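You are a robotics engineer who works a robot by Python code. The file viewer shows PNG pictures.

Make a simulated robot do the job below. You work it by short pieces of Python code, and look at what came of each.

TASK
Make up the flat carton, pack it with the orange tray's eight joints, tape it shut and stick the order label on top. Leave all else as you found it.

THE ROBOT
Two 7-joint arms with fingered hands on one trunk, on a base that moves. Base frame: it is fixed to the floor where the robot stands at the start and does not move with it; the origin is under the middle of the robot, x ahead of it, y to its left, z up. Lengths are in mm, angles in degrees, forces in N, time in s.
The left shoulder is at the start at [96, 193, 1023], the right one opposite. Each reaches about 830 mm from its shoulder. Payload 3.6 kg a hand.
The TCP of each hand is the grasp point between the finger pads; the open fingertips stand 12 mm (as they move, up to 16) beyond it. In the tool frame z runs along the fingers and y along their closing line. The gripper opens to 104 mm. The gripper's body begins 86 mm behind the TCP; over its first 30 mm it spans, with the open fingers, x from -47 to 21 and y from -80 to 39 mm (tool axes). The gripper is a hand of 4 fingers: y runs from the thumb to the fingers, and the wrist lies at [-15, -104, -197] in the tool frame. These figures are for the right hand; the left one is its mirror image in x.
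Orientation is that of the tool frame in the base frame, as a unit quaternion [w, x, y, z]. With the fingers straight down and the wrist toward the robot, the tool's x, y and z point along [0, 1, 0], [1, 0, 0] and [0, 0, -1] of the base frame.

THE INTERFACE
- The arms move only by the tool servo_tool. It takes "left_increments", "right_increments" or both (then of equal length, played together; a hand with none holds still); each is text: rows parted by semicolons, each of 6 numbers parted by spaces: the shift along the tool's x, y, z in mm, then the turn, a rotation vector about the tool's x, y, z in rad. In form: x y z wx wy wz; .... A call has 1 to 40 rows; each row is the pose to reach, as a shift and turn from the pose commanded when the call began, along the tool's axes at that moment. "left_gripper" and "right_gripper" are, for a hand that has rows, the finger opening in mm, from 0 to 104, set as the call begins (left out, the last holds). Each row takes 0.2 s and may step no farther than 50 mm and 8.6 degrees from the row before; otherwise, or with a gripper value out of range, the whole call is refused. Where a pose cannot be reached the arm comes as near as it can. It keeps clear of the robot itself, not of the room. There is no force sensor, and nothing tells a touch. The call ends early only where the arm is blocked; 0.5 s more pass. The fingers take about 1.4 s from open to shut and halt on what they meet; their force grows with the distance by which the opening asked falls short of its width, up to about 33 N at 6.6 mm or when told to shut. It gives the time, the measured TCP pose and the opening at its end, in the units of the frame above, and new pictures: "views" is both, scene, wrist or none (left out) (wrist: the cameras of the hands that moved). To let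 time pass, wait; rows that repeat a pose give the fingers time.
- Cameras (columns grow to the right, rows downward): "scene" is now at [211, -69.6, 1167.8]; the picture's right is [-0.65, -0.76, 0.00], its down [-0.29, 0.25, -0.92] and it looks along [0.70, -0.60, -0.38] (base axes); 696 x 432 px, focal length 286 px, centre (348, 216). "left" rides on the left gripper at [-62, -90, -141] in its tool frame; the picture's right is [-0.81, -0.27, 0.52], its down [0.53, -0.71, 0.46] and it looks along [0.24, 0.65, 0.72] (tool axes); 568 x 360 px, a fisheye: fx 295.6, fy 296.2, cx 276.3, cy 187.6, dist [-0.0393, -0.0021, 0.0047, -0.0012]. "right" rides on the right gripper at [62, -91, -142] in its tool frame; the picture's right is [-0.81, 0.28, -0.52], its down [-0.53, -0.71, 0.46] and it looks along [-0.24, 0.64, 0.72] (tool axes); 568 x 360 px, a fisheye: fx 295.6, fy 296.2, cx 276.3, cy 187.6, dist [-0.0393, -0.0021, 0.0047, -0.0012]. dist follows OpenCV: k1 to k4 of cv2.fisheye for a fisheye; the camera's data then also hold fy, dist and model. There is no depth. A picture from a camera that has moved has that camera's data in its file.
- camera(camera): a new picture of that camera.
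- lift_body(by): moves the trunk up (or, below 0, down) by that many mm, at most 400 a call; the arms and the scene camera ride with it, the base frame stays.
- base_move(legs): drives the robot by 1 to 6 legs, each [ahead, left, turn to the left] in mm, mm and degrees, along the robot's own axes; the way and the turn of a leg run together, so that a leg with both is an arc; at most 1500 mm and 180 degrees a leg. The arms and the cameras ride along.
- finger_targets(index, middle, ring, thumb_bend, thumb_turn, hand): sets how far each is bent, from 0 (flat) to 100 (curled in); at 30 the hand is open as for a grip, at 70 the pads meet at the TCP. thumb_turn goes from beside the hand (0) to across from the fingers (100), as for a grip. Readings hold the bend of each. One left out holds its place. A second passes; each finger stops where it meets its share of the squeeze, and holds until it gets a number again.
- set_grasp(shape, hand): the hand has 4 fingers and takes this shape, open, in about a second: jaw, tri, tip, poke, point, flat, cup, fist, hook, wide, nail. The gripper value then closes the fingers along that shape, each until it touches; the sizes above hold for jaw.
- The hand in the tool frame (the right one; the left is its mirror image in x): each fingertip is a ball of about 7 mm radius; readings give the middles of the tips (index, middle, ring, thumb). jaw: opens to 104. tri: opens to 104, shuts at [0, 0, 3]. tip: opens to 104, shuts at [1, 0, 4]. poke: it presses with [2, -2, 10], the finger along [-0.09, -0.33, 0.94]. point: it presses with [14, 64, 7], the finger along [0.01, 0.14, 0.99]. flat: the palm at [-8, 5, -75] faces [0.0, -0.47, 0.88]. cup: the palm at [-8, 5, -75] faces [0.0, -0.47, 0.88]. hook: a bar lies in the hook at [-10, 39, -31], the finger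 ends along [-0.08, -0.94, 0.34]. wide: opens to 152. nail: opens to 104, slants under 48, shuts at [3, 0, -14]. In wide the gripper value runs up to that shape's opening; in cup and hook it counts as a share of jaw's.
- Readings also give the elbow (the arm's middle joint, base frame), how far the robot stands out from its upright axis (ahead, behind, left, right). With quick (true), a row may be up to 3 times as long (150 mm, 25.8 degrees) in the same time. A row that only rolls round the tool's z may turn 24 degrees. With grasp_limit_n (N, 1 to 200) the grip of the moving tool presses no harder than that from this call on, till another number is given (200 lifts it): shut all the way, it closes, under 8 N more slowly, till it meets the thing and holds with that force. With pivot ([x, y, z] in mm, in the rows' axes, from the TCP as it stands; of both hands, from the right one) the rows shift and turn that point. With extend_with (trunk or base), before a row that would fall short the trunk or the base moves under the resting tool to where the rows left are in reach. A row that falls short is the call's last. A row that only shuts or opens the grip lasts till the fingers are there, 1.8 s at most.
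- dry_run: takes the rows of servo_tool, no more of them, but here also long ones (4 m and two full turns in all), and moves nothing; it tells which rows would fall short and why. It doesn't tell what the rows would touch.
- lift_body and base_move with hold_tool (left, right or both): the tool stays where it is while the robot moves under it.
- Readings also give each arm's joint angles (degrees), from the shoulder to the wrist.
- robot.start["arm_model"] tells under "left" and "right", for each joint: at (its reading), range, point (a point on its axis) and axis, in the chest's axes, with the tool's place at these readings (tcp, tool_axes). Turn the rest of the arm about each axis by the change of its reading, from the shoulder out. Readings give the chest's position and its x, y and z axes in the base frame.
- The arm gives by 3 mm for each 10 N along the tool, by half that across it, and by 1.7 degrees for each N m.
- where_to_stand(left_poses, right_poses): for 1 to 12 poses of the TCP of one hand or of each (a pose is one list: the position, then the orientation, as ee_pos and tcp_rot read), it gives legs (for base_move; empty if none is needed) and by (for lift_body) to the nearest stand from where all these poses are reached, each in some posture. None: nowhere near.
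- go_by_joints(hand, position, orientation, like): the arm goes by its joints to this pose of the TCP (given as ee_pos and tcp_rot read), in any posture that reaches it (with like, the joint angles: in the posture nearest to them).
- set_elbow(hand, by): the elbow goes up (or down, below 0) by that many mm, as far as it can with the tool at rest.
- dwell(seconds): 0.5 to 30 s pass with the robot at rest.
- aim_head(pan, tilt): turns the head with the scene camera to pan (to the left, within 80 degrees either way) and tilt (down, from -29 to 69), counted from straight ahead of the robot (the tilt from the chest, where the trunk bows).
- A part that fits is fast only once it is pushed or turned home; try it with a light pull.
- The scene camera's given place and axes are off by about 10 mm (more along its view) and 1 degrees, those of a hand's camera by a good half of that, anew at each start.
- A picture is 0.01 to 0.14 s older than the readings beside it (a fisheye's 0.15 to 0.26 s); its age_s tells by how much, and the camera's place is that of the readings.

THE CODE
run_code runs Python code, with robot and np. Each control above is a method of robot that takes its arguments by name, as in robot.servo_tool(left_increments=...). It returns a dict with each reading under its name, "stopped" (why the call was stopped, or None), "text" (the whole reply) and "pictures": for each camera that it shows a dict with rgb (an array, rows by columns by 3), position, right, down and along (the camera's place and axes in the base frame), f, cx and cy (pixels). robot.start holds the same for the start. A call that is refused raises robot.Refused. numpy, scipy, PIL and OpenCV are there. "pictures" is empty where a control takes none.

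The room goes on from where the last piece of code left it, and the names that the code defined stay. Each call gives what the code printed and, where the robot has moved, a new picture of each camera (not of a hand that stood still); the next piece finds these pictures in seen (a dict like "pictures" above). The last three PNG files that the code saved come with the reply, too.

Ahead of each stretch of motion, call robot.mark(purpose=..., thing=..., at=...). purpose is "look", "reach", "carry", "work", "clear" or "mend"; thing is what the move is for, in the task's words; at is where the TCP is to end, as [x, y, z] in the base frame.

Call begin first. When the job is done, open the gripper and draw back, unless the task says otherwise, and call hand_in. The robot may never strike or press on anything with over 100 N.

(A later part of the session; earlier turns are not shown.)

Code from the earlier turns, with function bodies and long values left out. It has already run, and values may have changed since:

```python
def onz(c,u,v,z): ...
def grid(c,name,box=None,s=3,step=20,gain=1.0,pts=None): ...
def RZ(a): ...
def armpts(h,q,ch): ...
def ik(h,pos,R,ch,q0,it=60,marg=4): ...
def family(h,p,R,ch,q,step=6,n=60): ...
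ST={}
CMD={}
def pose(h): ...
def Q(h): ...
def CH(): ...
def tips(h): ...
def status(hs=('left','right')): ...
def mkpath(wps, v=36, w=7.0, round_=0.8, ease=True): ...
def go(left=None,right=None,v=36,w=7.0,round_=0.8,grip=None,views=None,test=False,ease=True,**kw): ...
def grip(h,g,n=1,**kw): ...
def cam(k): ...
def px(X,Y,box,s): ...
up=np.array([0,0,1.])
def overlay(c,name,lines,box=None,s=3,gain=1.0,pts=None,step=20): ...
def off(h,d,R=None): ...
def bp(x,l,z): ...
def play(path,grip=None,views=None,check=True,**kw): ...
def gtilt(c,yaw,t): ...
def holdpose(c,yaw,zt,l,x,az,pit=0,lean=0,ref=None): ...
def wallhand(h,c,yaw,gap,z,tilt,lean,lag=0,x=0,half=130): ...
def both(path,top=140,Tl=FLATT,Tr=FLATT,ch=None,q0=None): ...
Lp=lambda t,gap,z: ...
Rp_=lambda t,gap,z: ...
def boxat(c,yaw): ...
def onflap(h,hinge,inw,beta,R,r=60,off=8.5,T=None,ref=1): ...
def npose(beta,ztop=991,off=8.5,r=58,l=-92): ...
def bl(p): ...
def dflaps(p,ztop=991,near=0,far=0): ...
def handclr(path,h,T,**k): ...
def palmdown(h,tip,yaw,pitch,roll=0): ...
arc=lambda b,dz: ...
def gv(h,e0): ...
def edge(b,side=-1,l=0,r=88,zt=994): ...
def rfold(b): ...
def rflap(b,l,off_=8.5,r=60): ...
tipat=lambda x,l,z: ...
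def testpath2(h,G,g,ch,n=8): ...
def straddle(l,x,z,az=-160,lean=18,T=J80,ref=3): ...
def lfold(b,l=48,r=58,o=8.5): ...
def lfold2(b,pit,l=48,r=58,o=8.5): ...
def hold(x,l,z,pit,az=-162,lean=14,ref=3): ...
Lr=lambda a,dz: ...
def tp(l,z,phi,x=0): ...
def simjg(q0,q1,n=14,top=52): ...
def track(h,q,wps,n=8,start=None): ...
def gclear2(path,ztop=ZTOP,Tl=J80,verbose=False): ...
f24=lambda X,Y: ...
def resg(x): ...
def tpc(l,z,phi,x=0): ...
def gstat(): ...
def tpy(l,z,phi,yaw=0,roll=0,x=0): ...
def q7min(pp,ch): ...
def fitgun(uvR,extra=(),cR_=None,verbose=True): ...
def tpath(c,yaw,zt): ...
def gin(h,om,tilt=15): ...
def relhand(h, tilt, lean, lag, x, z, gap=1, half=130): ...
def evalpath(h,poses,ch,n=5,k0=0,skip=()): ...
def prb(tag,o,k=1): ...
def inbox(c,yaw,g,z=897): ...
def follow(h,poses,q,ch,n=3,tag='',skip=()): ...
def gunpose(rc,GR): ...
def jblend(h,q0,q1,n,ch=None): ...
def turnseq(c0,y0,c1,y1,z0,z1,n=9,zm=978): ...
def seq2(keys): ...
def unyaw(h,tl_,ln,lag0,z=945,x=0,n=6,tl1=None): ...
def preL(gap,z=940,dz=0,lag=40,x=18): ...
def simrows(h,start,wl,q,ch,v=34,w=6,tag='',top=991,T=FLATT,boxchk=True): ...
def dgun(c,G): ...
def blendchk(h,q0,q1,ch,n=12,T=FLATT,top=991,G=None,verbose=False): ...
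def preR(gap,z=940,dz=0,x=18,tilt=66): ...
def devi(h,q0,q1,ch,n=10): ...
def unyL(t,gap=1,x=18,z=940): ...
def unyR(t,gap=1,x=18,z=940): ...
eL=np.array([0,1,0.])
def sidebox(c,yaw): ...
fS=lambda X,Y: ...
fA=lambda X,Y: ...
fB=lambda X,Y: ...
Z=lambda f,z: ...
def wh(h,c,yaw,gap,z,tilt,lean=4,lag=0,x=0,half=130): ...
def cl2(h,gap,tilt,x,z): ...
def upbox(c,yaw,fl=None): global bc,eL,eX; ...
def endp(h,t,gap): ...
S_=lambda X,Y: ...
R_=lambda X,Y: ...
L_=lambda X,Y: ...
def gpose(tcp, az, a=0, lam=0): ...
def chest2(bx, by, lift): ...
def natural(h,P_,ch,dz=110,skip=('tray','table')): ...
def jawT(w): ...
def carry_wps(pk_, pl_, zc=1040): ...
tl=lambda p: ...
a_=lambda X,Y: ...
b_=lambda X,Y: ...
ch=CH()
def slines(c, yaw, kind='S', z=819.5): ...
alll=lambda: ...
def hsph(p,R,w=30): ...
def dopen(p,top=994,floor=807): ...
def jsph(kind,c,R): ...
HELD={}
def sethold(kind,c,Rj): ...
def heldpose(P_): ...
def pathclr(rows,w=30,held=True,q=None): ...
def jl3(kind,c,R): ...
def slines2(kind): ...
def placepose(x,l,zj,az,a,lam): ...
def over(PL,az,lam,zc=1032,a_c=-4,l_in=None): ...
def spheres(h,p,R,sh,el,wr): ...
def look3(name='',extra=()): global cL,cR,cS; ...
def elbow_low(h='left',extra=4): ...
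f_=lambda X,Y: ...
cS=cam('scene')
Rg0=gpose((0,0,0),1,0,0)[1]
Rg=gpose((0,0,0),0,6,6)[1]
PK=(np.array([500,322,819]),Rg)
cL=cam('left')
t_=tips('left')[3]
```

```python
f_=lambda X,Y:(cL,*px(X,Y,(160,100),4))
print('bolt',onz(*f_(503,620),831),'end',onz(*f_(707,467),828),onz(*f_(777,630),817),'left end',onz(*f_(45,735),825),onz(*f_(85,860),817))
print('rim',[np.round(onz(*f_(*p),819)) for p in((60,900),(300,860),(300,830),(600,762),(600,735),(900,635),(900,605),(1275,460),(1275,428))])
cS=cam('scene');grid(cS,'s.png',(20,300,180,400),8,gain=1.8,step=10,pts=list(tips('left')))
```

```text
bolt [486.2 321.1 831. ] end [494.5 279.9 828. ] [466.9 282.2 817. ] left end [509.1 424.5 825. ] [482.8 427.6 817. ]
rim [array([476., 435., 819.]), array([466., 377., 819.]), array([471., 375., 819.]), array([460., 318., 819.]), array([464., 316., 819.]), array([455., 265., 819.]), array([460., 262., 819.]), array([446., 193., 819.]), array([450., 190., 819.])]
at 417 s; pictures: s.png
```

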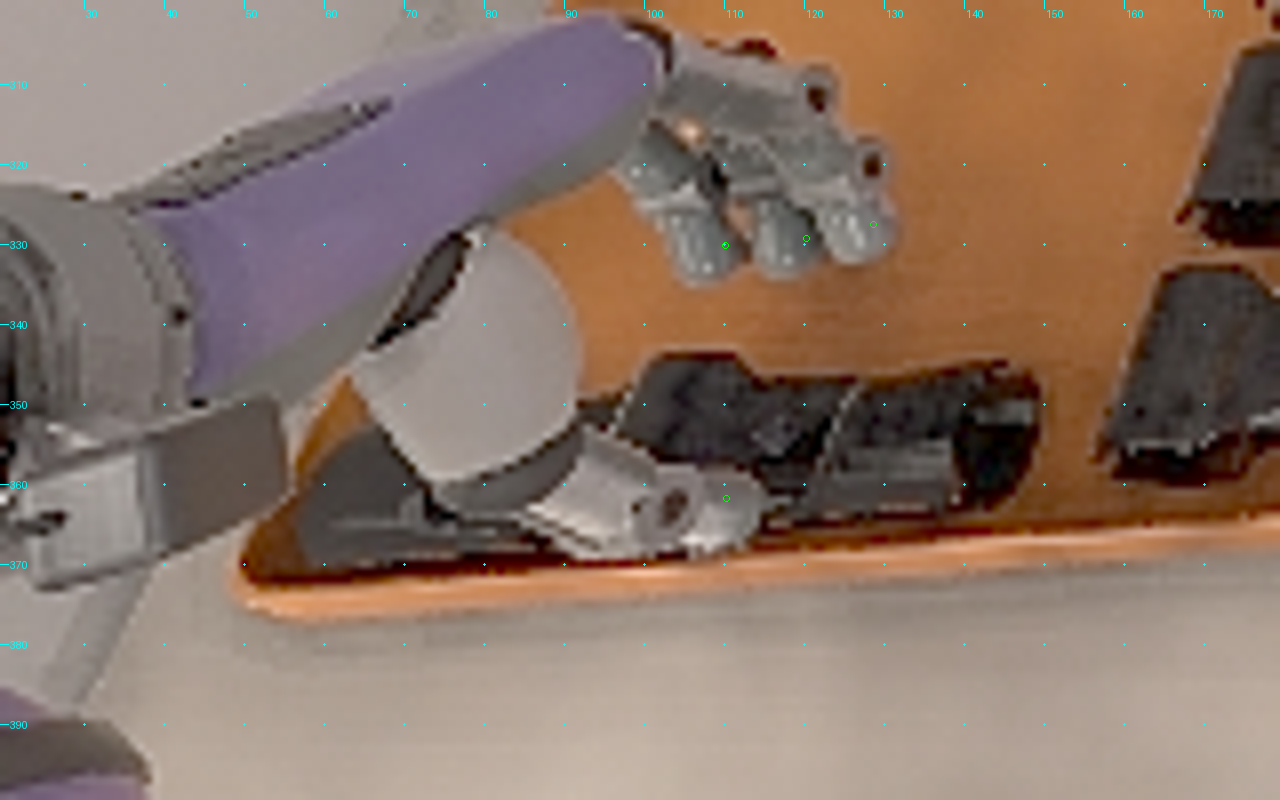

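```python
Rg0=gpose((0,0,0),-6,0,0)[1];fw=RZ(-6)@np.array([1,0,0.]);sd=RZ(-6)@np.array([0,1,0.]);hc=np.array([489.3,351,0])
T_=lambda d,z:(hc+fw*(d-31)-sd*2.5+up*z,Rg0)
robot.mark(purpose='mend',thing='straight joint',at=[float(v) for v in T_(2,835)[0]])
pp=go(left=[off('left',[-5,5,14]),T_(-34,856),T_(-37,835)],v=[14,26,12],round_=.4,test=True);play(pp)
print(np.round(tips('left'),1));status(('left',))
go(left=[T_(2,835),T_(0,835.5),T_(-2,858)],v=[10,6,14],round_=.3);print(np.round(tips('left'),1))
cL=cam('left');cS=cam('scene')
overlay(cL,'l.png',jl3('S',hc+fw*31+up*819.5,RZ(-6)),(160,60,480,330),4,gain=1.8,pts=list(tips('left')))
```

```text
pred left 8 rows err 0.3 marg 26 q [  4.  11.  44. 113.  43. -81. -40.] {'lwall': (56, 'fore', 5), 'sill': (24, 'fore', 7), 'tray': (48, 'palm', 7)}
dry: every row is in reach
left fingertips at the last pose, as now bent (base frame): [[452.0, 346.0, 832.0], [454.0, 363.0, 832.0], [456.0, 380.0, 836.0], [390.0, 359.0, 833.0]]
[[452.1 346.  833. ]
 [454.3 362.4 832.7]
 [456.2 378.9 836.5]
 [390.7 358.8 834.2]]
left tcp [422.3 355.3 836.9] err [ 0.9 -0.3  1.9] rot [-0.2 -0.1 -0.3] q [  2.  13.  42. 113.  44. -79. -38.] el [89.7, 221.8, 966.5] w 47.8 {'lwall': (55, 'fore'), 'sill': (25, 'fore'), 'tray': (50, 'palm')}
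t 419.3 base [105.5, -65.5, 0.1] chest [130.5, -64.1, 1267.3]
[[485.4 342.6 856.5]
 [487.6 359.  856.2]
 [489.4 375.5 860. ]
 [424.  355.2 857.7]]
at 421 s; pictures: scene, left, l.png
```

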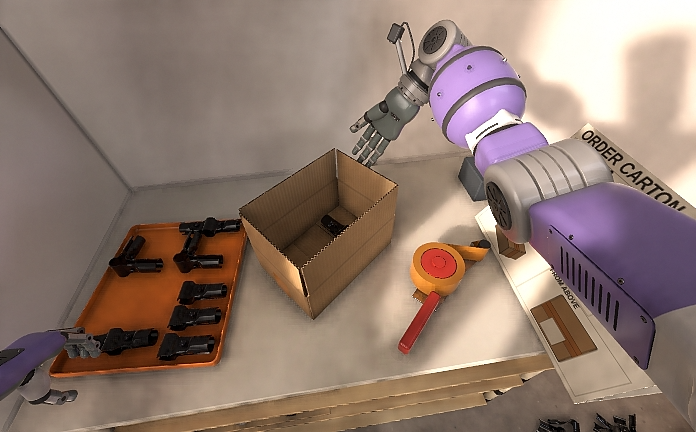

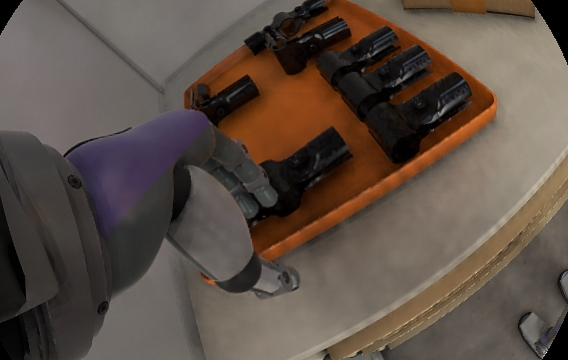

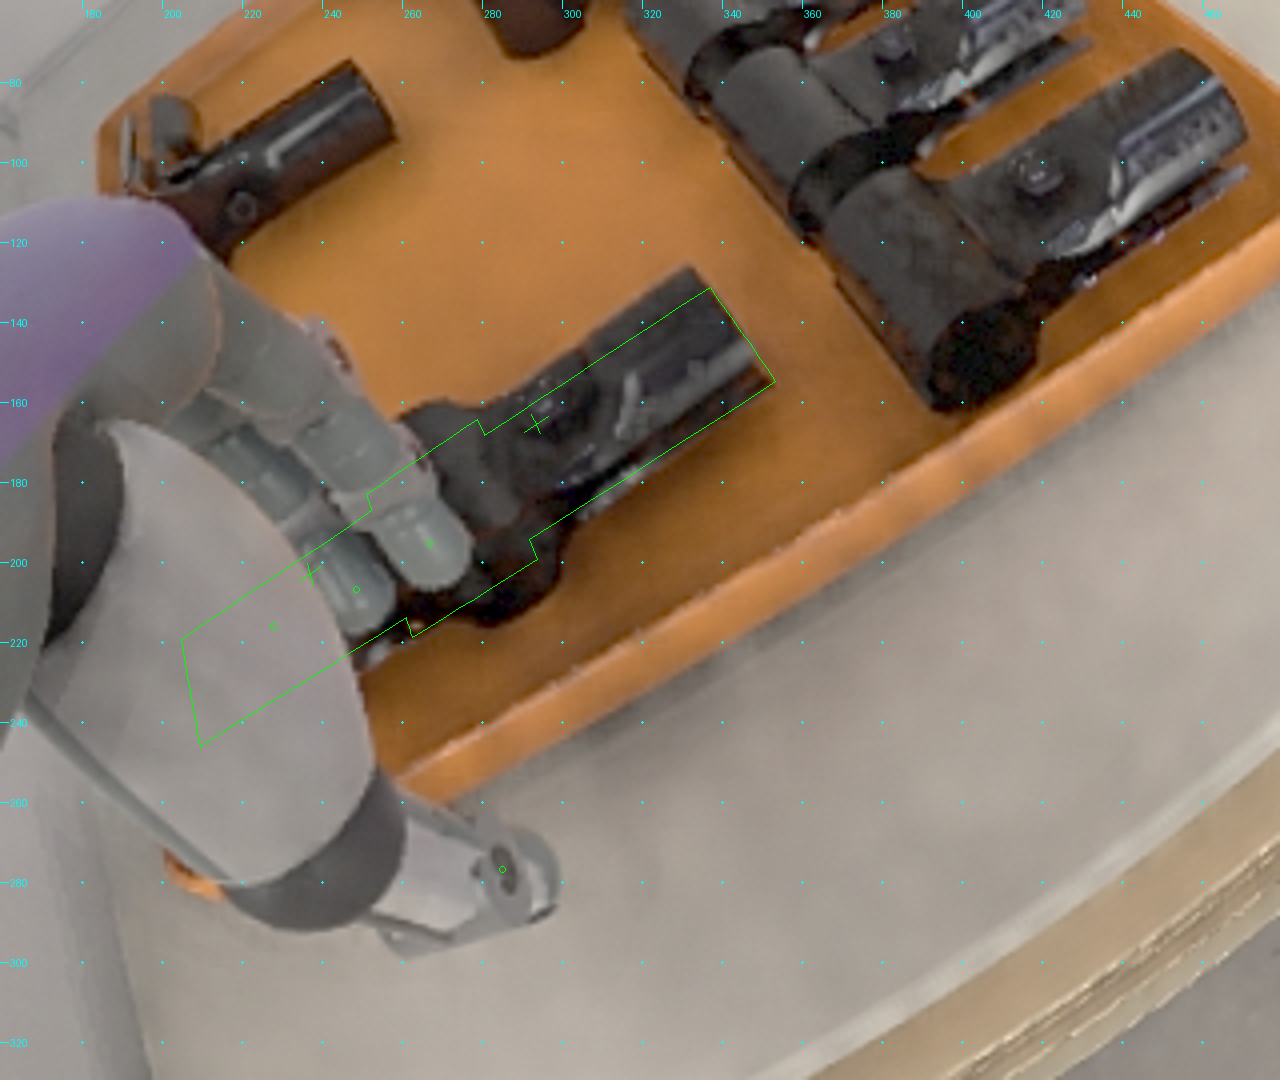

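```python
f_=lambda X,Y:(cL,*px(X,Y,(160,60),4))
b=onz(*f_(545,408),831);print(b,onz(*f_(690,267),828),onz(*f_(775,382),817))
yw=-4.5;cj=np.r_[(b+RZ(yw)@np.array([0,30,0]))[:2],819.5];print(cj)
PK=gpose(cj+RZ(yw)@np.array([0,35,0])+[-0.8,0.5,0],yw,9,-6)
robot.mark(purpose='reach',thing='straight joint',at=[float(v) for v in PK[0]])
go(left=[(PK[0]+[-5,0,42],PK[1]),(PK[0]+up*30,PK[1]),PK],v=[26,16,14],round_=.5);print(np.round(tips('left'),1));status(('left',))
if abs(pose('left')[0][2]-CMD['left'][0][2])<3.5:
    grip('left',0,grasp_limit_n=28);print(ST['left_grip_width'],ST['left_fingertips'],np.round(tips('left'),1))
    sethold('S',cj,RZ(yw+3))
    robot.mark(purpose='carry',thing='straight joint',at=[float(v) for v in bp(37,-10,826)])
    go(left=[off('left',[0,-3,25]),off('left',[10,-22,72])],v=[12,30]);status(('left',))
cL=cam('left');overlay(cL,'l.png',jl3('S',*heldpose(pose('left'))),(160,60,520,340),3.6,gain=1.8)
```

```text
[518.6 314.5 831. ] [528.3 271.5 828. ] [498.2 273.3 817. ]
[521.  344.4 819.5]
[[551.4 371.2 812.3]
 [553.7 388.2 813.9]
 [555.7 404.2 819.5]
 [491.2 381.5 823.8]]
left tcp [522.9 379.2 821.6] err [-0.  -0.6  2.1] rot [-0.  -0.3 -0.1] q [ 21.  22.  26.  94.  27. -79. -29.] el [189.9, 260.5, 977.1] w 47.8 {'lwall': (56, 'fore'), 'sill': (64, 'fore'), 'tray': (35, 'palm')}
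t 423.0 base [105.5, -65.5, 0.1] chest [130.4, -64.2, 1267.3]
26.0 [[-5.9, 18.1, 4.2], [10.9, 16.0, 4.2], [28.0, 14.1, 1.0], [0.0, -28.1, 3.0]] [[539.9 372.8 814. ]
 [539.2 389.6 816.1]
 [539.1 406.3 821.3]
 [494.9 381.4 822.8]]
left tcp [531.8 358.3 893.2] err [-1.1  0.5  1.7] rot [ 0.1 -0.3  0. ] q [ 25.  24.  24. 104.  26. -91. -23.] el [214.0, 263.8, 985.6] w 18.3 {}
t 426.1 base [105.5, -65.5, 0.1] chest [130.6, -64.0, 1267.6]
at 426 s; pictures: scene, left, l.png
```

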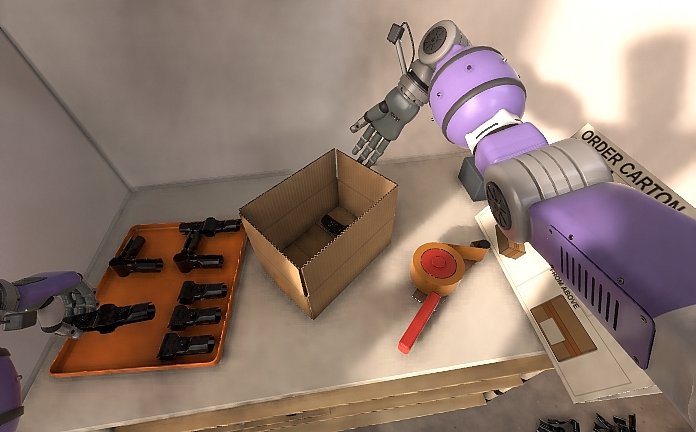

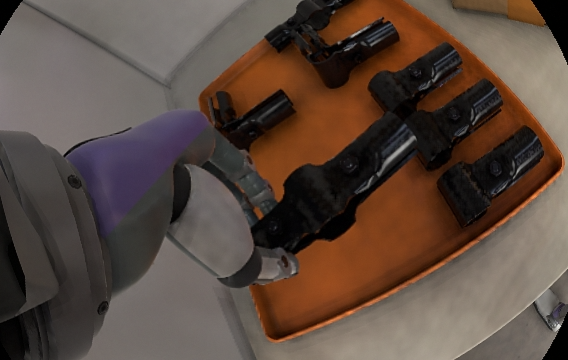

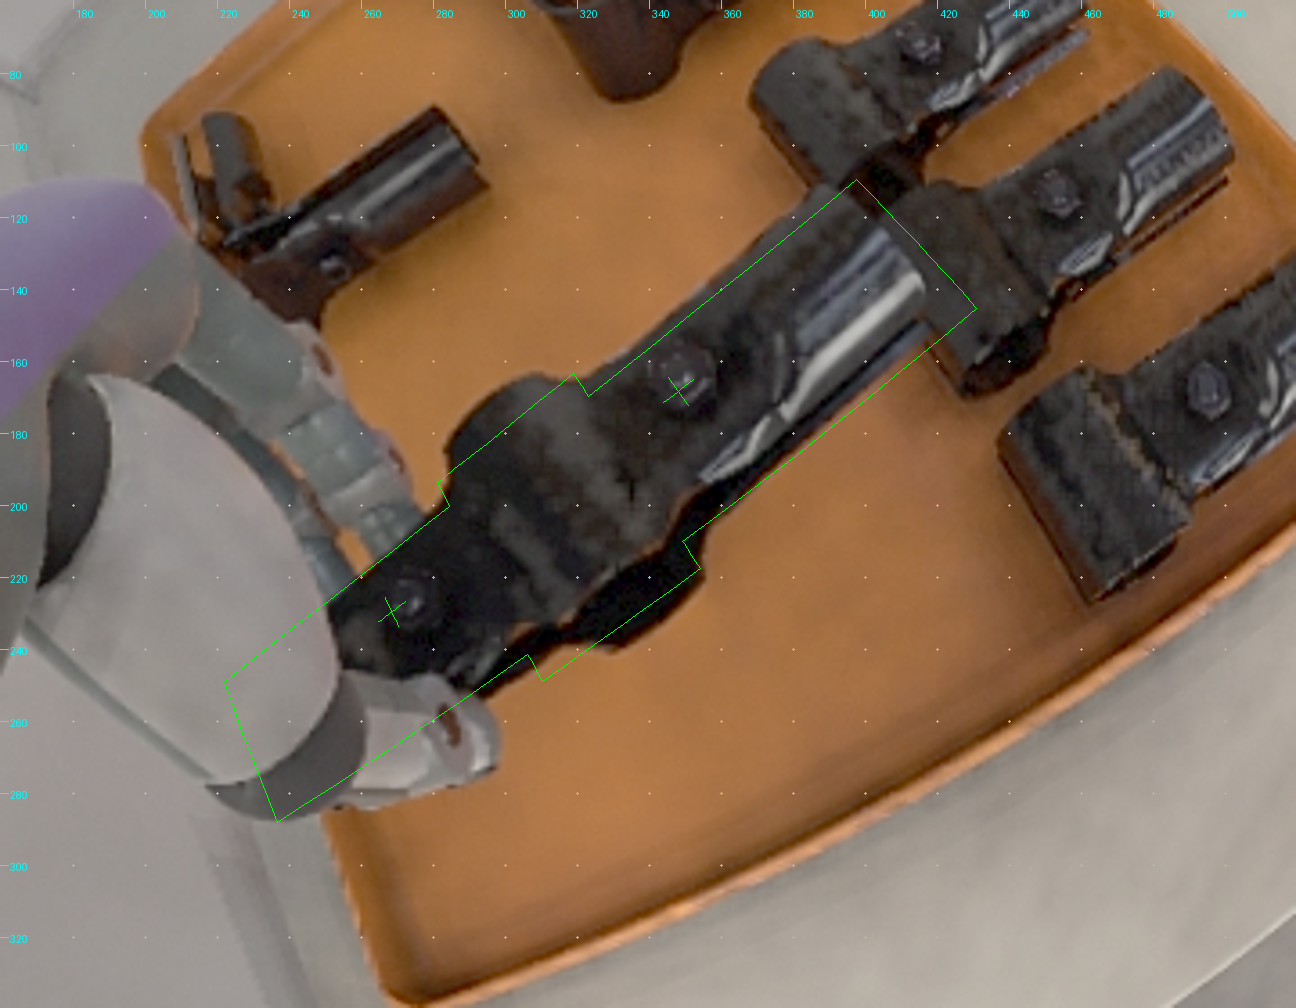

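```python
HELD['c']=HELD['c']+np.array([-1.5,1.5,0])
for a in (14,20,26):
    PL0=placepose(0,-6,826,-56,a,-8);PL1=placepose(0,-22,825,-56,a,-8)
    W_=over(PL0,-56,-8,a_c=0)[:-1]+[(PL0[0]+up*22,PL0[1]),PL0,PL1]
    pp=mkpath({'left':W_},38,7);print(a,end=' ');q=pathclr(pp['left'],w=24)
    print([(round(qq[2]),round(min(dopen(c)-r for c,r,n in spheres('left',*armpts('left',qq,ch))[:12]))) for qq in family('left',*PL0,ch,ik('left',*PL0,ch,q)[0],step=20,n=3)])
```

```text
14 20 rows marg 5 {'hand': (17, 'h10', 14), 'arm': (-10, 'fore', 18), 'right': (85, 16), 'joint': (10, 'j', 13), 'lwall': (83, 'fore', 0), 'sill': (84, 'fore', 0)} [ 63.  -7. -28.  49.  20. -69. -33.]
[(-28, -12), (-41, -8), (-55, -2), (-69, 5), (-15, -13), (-2, -12), (5, -10)]
20 20 rows marg 5 {'hand': (17, 'h10', 13), 'arm': (5, 'fore', 18), 'right': (80, 16), 'joint': (10, 'j', 13), 'lwall': (83, 'fore', 0), 'sill': (84, 'fore', 0)} [ 69. -10. -30.  39.  19. -69. -31.]
[(-30, 0), (-17, -1), (-3, -1), (3, 0), (-44, 3), (-58, 7), (-71, 13)]
26 20 rows marg 5 {'hand': (16, 'h10', 17), 'arm': (23, 'fore', 18), 'right': (76, 16), 'joint': (10, 'j', 13), 'lwall': (83, 'fore', 0), 'sill': (84, 'fore', 0)} [ 79. -16. -31.  17.  19. -64. -31.]
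[(-32, 16), (-18, 14), (-4, 15), (2, 16), (-46, 19), (-60, 24), (-74, 27)]
at 426 s; pictures: none, as the robot has not moved
```

```python
PL0=placepose(0,-4,830,-56,25,-8);PL1=placepose(0,-19,827,-56,24,-8)
W_=over(PL0,-56,-8,a_c=2)[:-1]+[(PL0[0]+up*22,PL0[1])]
pp=go(left=W_,v=38,w=7,test=True);q=pathclr(pp['left']+[PL0,PL1],w=24)
play(pp);status(('left',));print(round(min(dopen(c)-r for c,r,n in spheres('left',*armpts('left',ik('left',*PL1,CH(),Q('left'))[0],CH()))[:12])))
look3(extra=jl3('S',*heldpose(pose('left'))))
```

```text
pred left 19 rows err 0.2 marg 3 q [ 69.  -9. -32.  45.  18. -80. -28.] {}
dry: every row is in reach
left fingertips at the last pose, as now bent (base frame): [[684.0, -79.0, 847.0], [698.0, -67.0, 850.0], [710.0, -59.0, 856.0], [665.0, -48.0, 865.0]]
21 rows marg 3 {'hand': (16, 'h10', 18), 'arm': (13, 'fore', 19), 'right': (77, 16), 'joint': (10, 'j', 13), 'lwall': (83, 'fore', 0), 'sill': (84, 'fore', 0)} [ 73. -12. -31.  31.  18. -70. -30.]
left tcp [680.9 -65.9 858.7] err [-0.2 -2.3  2.4] rot [-0.  -0.1  0.1] q [ 75.  -2. -52.  47.  37. -76. -19.] el [418.1, 96.1, 1105.0] w 18.4 {}
t 430.4 base [105.5, -65.5, 0.1] chest [130.4, -64.0, 1267.7]
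25
at 430 s; pictures: scene, left, s.png, r.png, l.png
```

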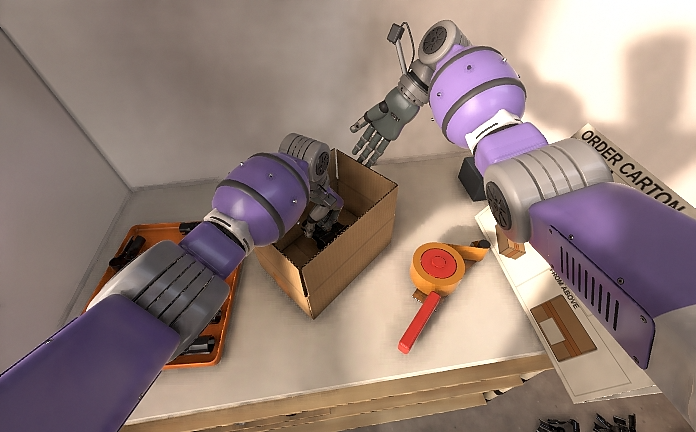

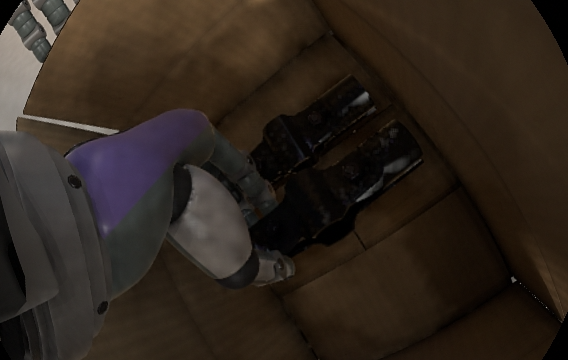

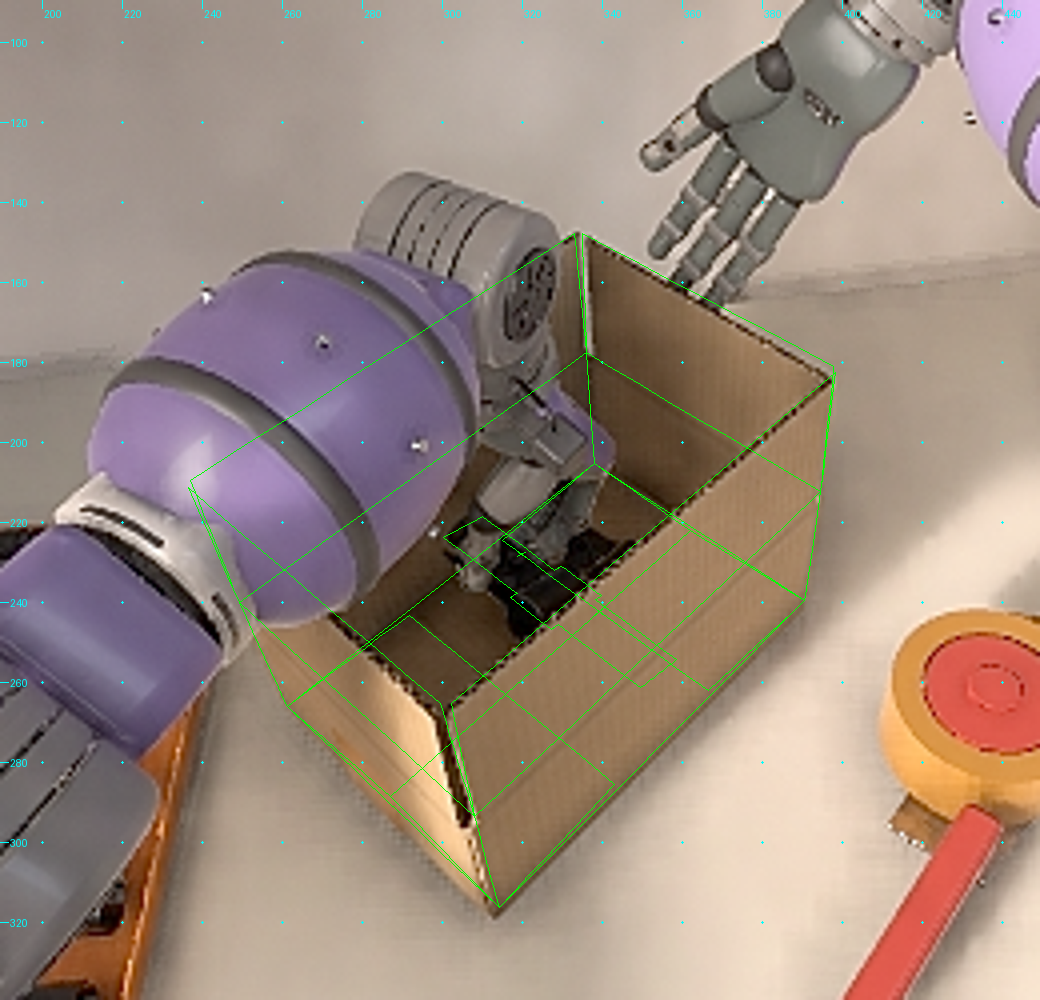

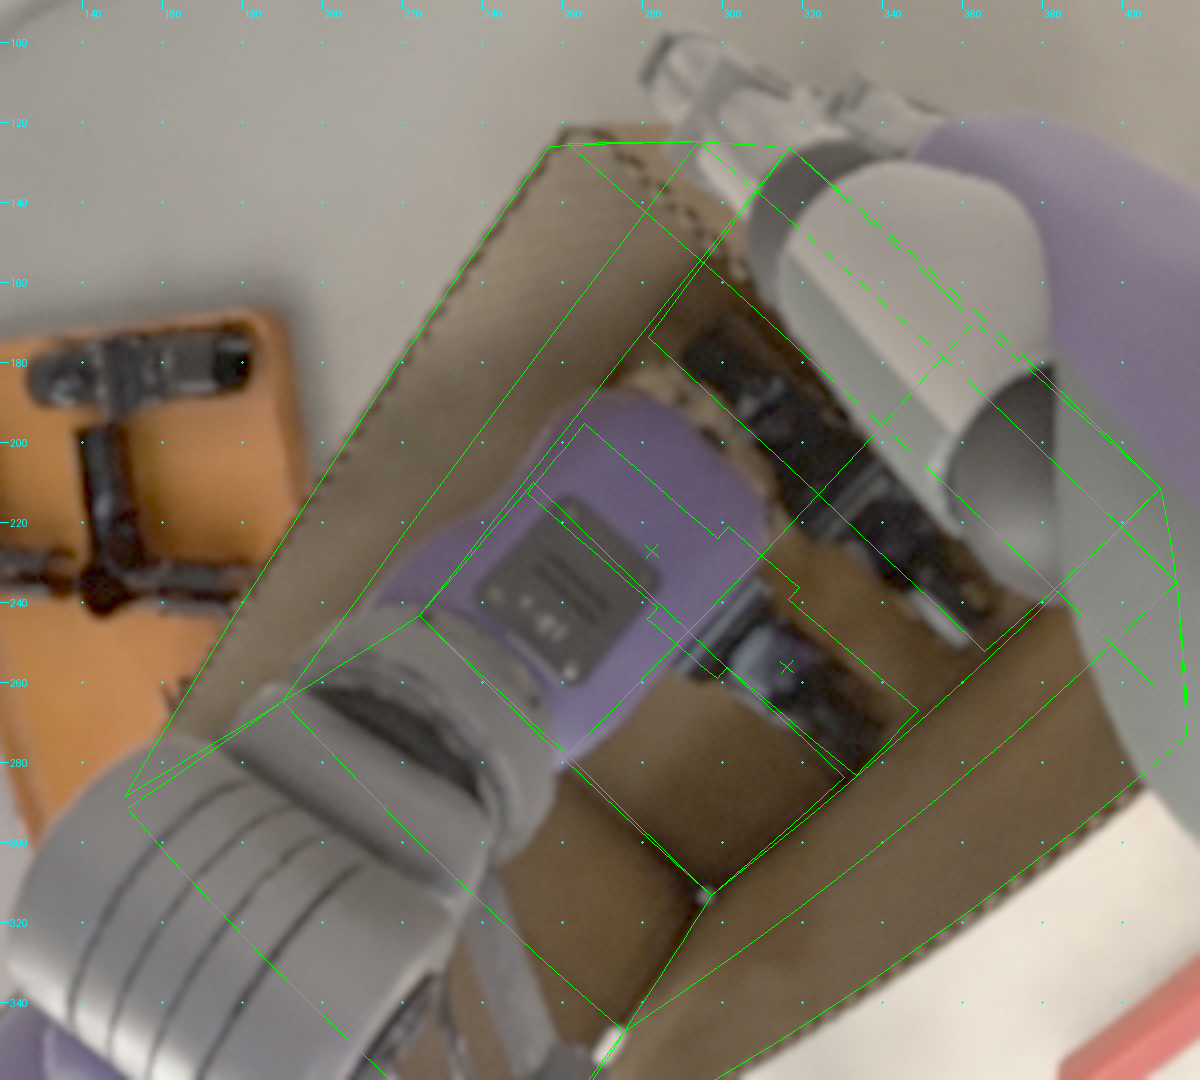

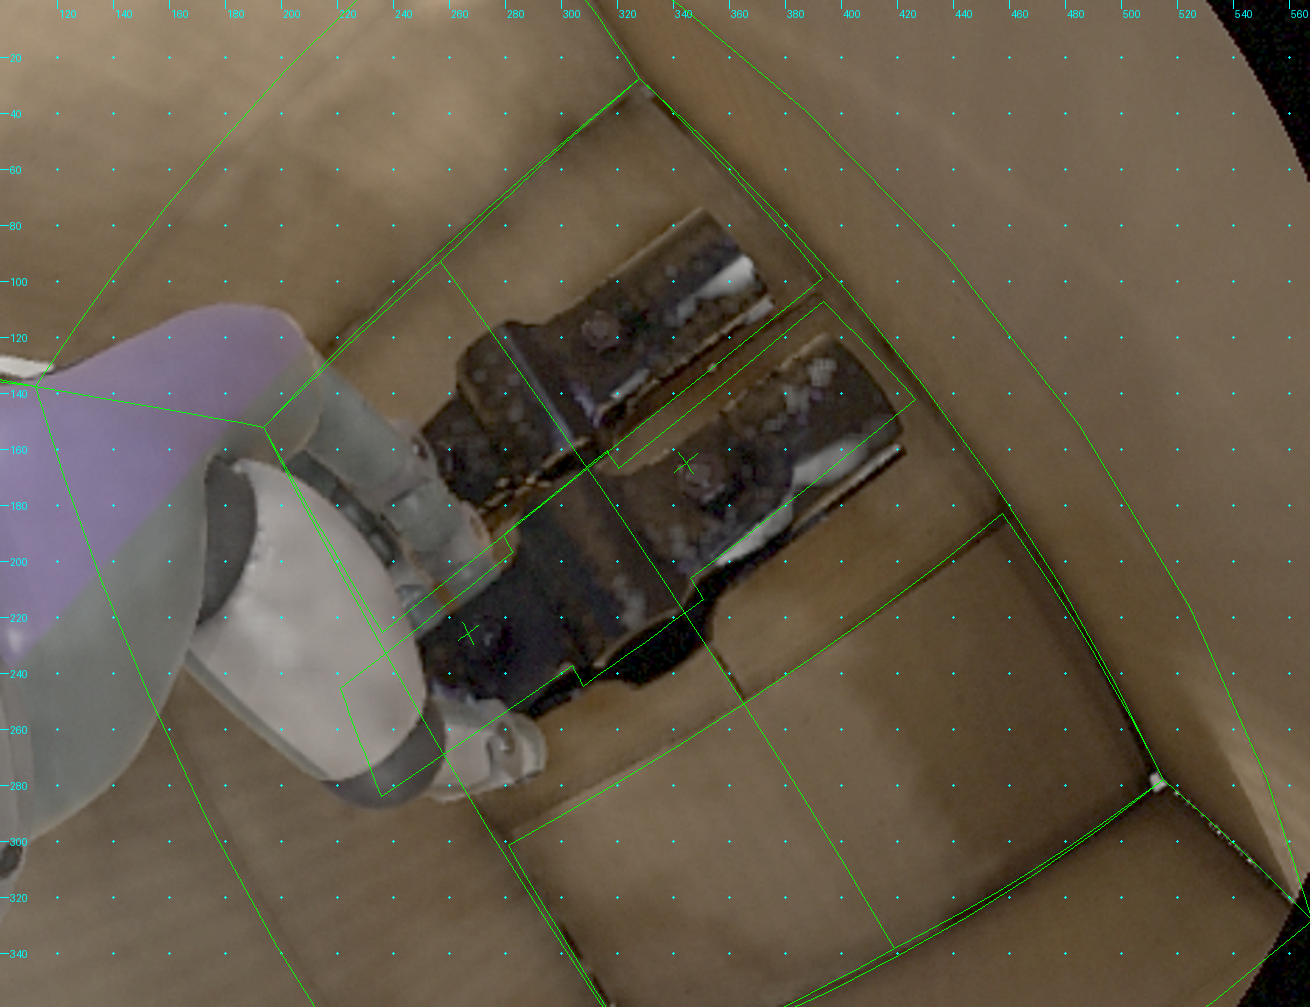

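```python
e_=pose('left')[0]-CMD['left'][0]
go(left=[(PL0[0]-up*2,PL0[1]),(PL1[0]-up*2.5,PL1[1])],v=[12,9],round_=.5);print(pose('left')[0]-CMD['left'][0]-e_)
robot.mark(purpose='clear',thing='straight joint',at=[float(v) for v in PL1[0]+up*60])
grip('left',38,n=2);print(ST['left_grip_width'])
HV=gpose((590,172,905),-6,10,5)
back=[(PL1[0]+up*30+eL*3,PL1[1])]+over(PL1,-56,-8,a_c=2)[::-1][1:4]+[gpose((590,150,1000),-20,3,0),HV]
pp=go(left=back,v=40,w=7,test=True);q=pathclr(pp['left'],w=42,held=False)
look3()
```

```text
[0.7 0.6 3.1]
40.9
pred left 17 rows err 0.1 marg 18 q [ 50.  51. -39. 105.  49. -71.  32.] {'lwall': (58, 'fore', 13), 'sill': (54, 'fore', 16)}
dry: every row is in reach
left fingertips at the last pose, as now bent (base frame): [[614.0, 162.0, 899.0], [621.0, 178.0, 897.0], [619.0, 196.0, 898.0], [563.0, 174.0, 908.0]]
17 rows marg 18 {'hand': (17, 'h10', 0), 'arm': (33, 'fore', 0), 'right': (66, 2), 'lwall': (58, 'fore', 13), 'sill': (54, 'fore', 16)} [ 50.  51. -39. 105.  49. -71.  32.]
at 434 s; pictures: scene, left, s.png, r.png, l.png
```

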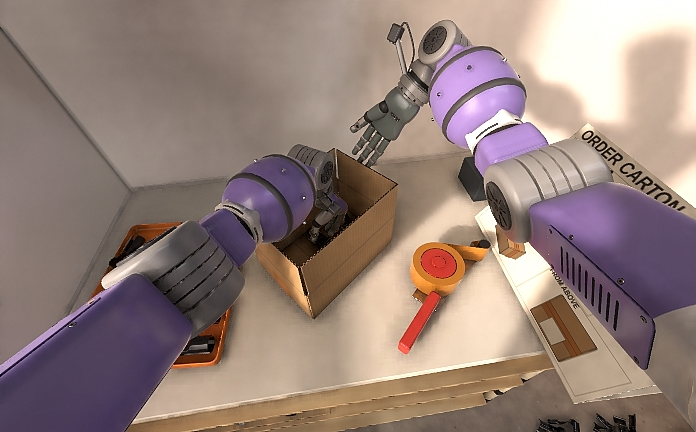

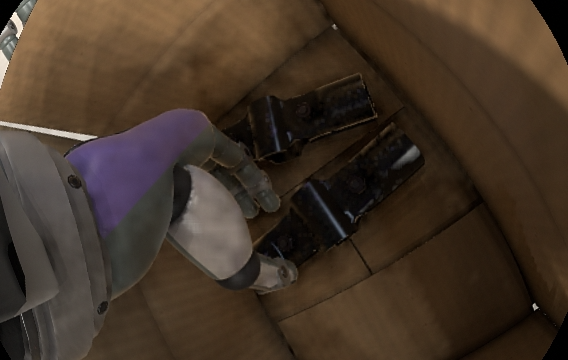

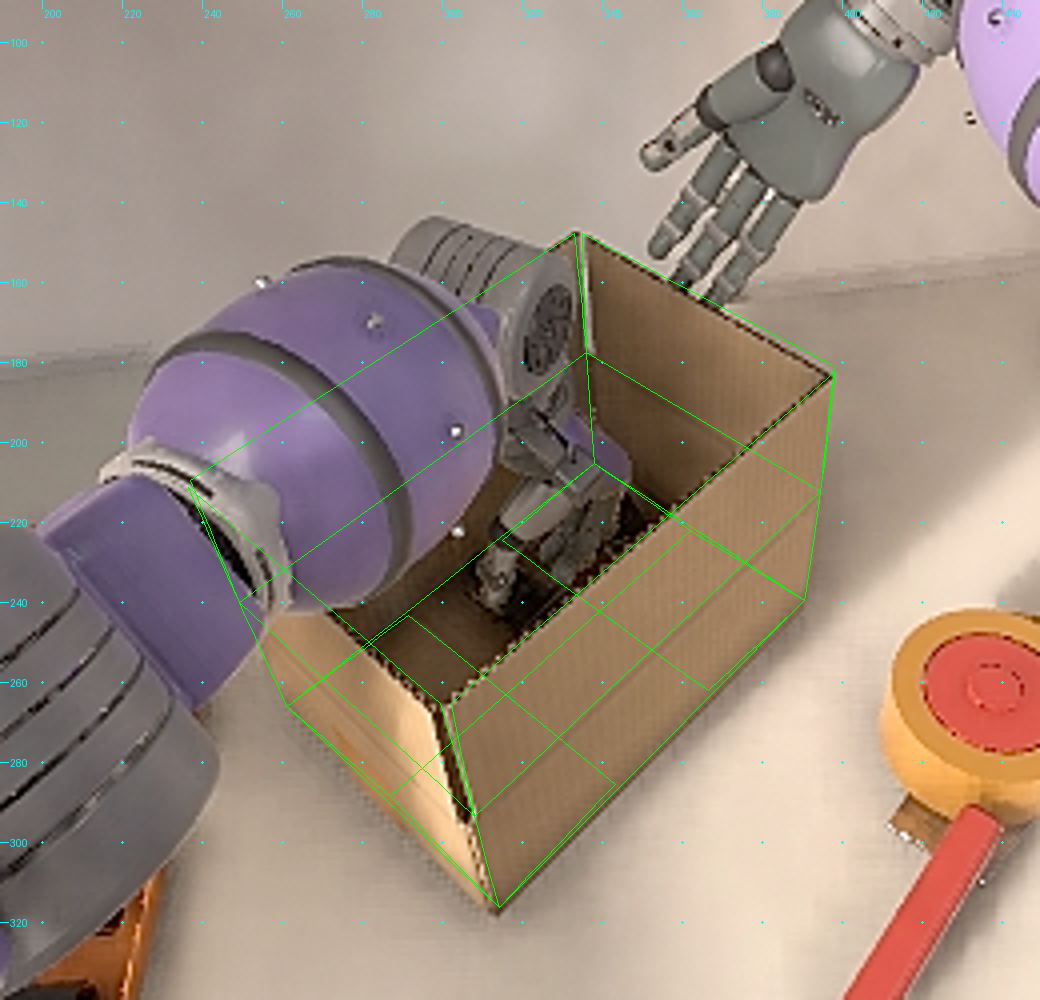

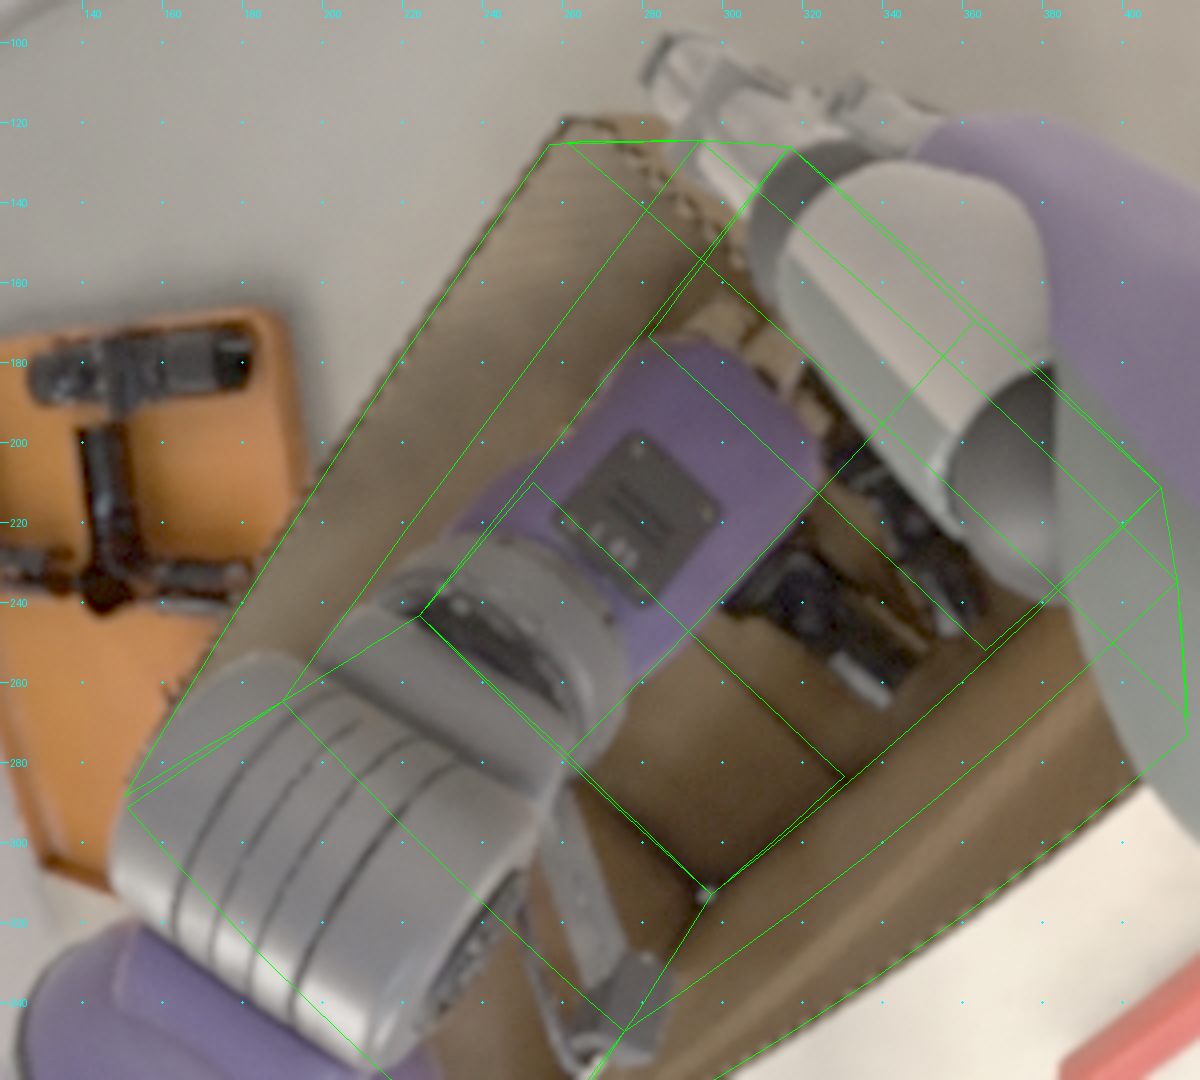

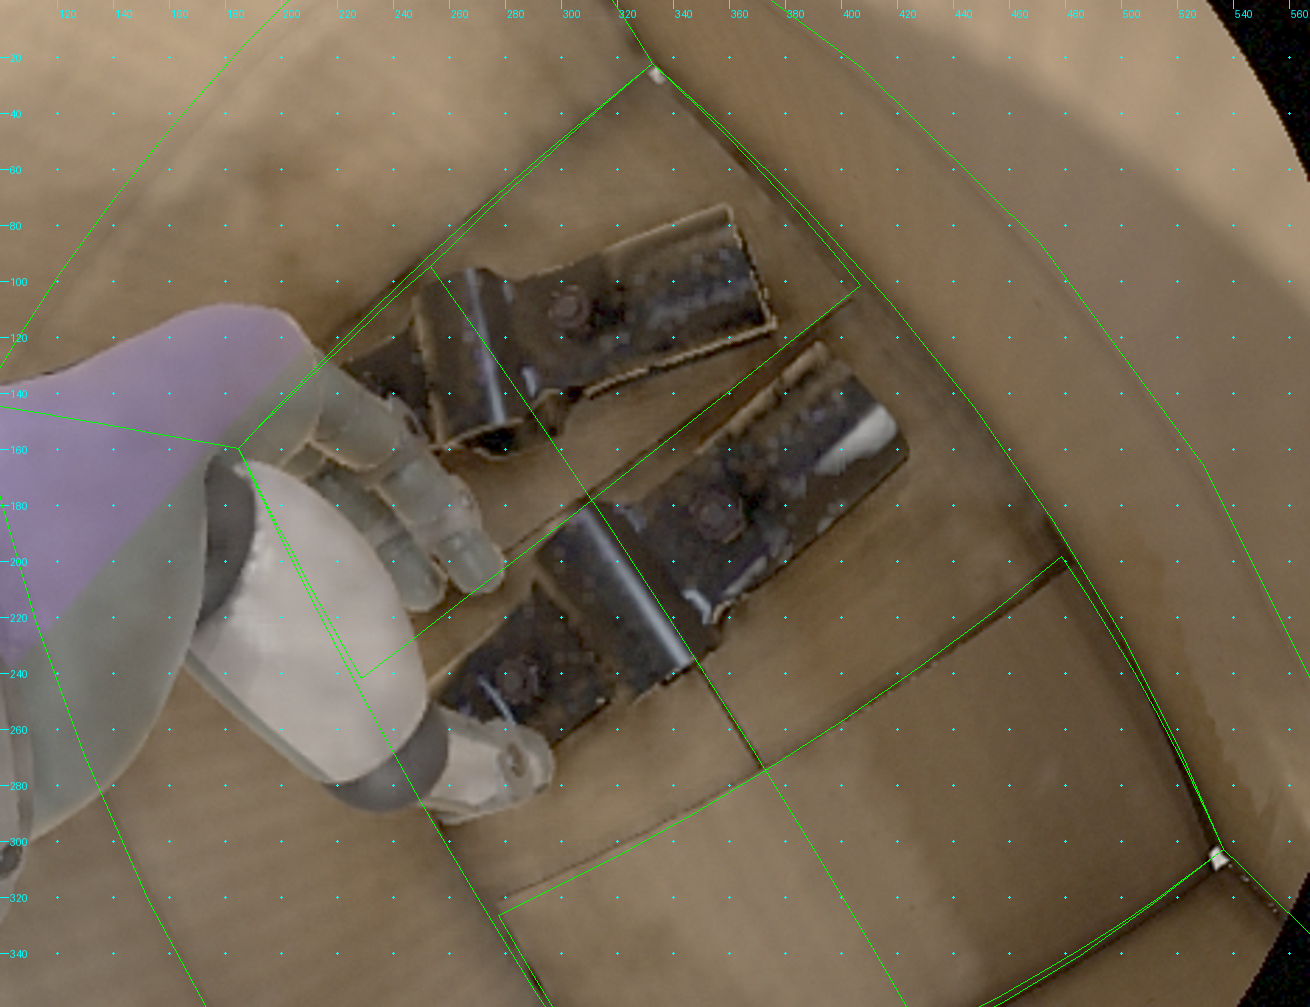

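```python
robot.mark(purpose='reach',thing='tee joint',at=[590,175,820])
play(pp,grip={'left':42});status(('left',))
cL=cam('left');cS=cam('scene');cR=cam('right')
grid(cL,'l.png',(150,60,470,360),4,gain=1.9,pts=list(tips('left')));overlay(cR,'r.png',jl3('S',bp(0,-16,821),RZ(-53)),(120,90,420,360),4,gain=2.0);grid(cS,'s.png',(20,205,260,420),5,gain=1.8,step=10)
```

```text
left tcp [590.2 170.4 905.8] err [ 0.2 -1.6  0.8] rot [ 0.2 -0.2 -0. ] q [ 53.  54. -44. 106.  50. -69.  35.] el [283.2, 367.7, 1105.9] w 41.3 {'lwall': (61, 'fore'), 'sill': (60, 'fore')}
t 437.7 base [105.5, -65.5, 0.1] chest [129.9, -64.5, 1267.4]
at 438 s; pictures: scene, left, l.png, r.png, s.png
```

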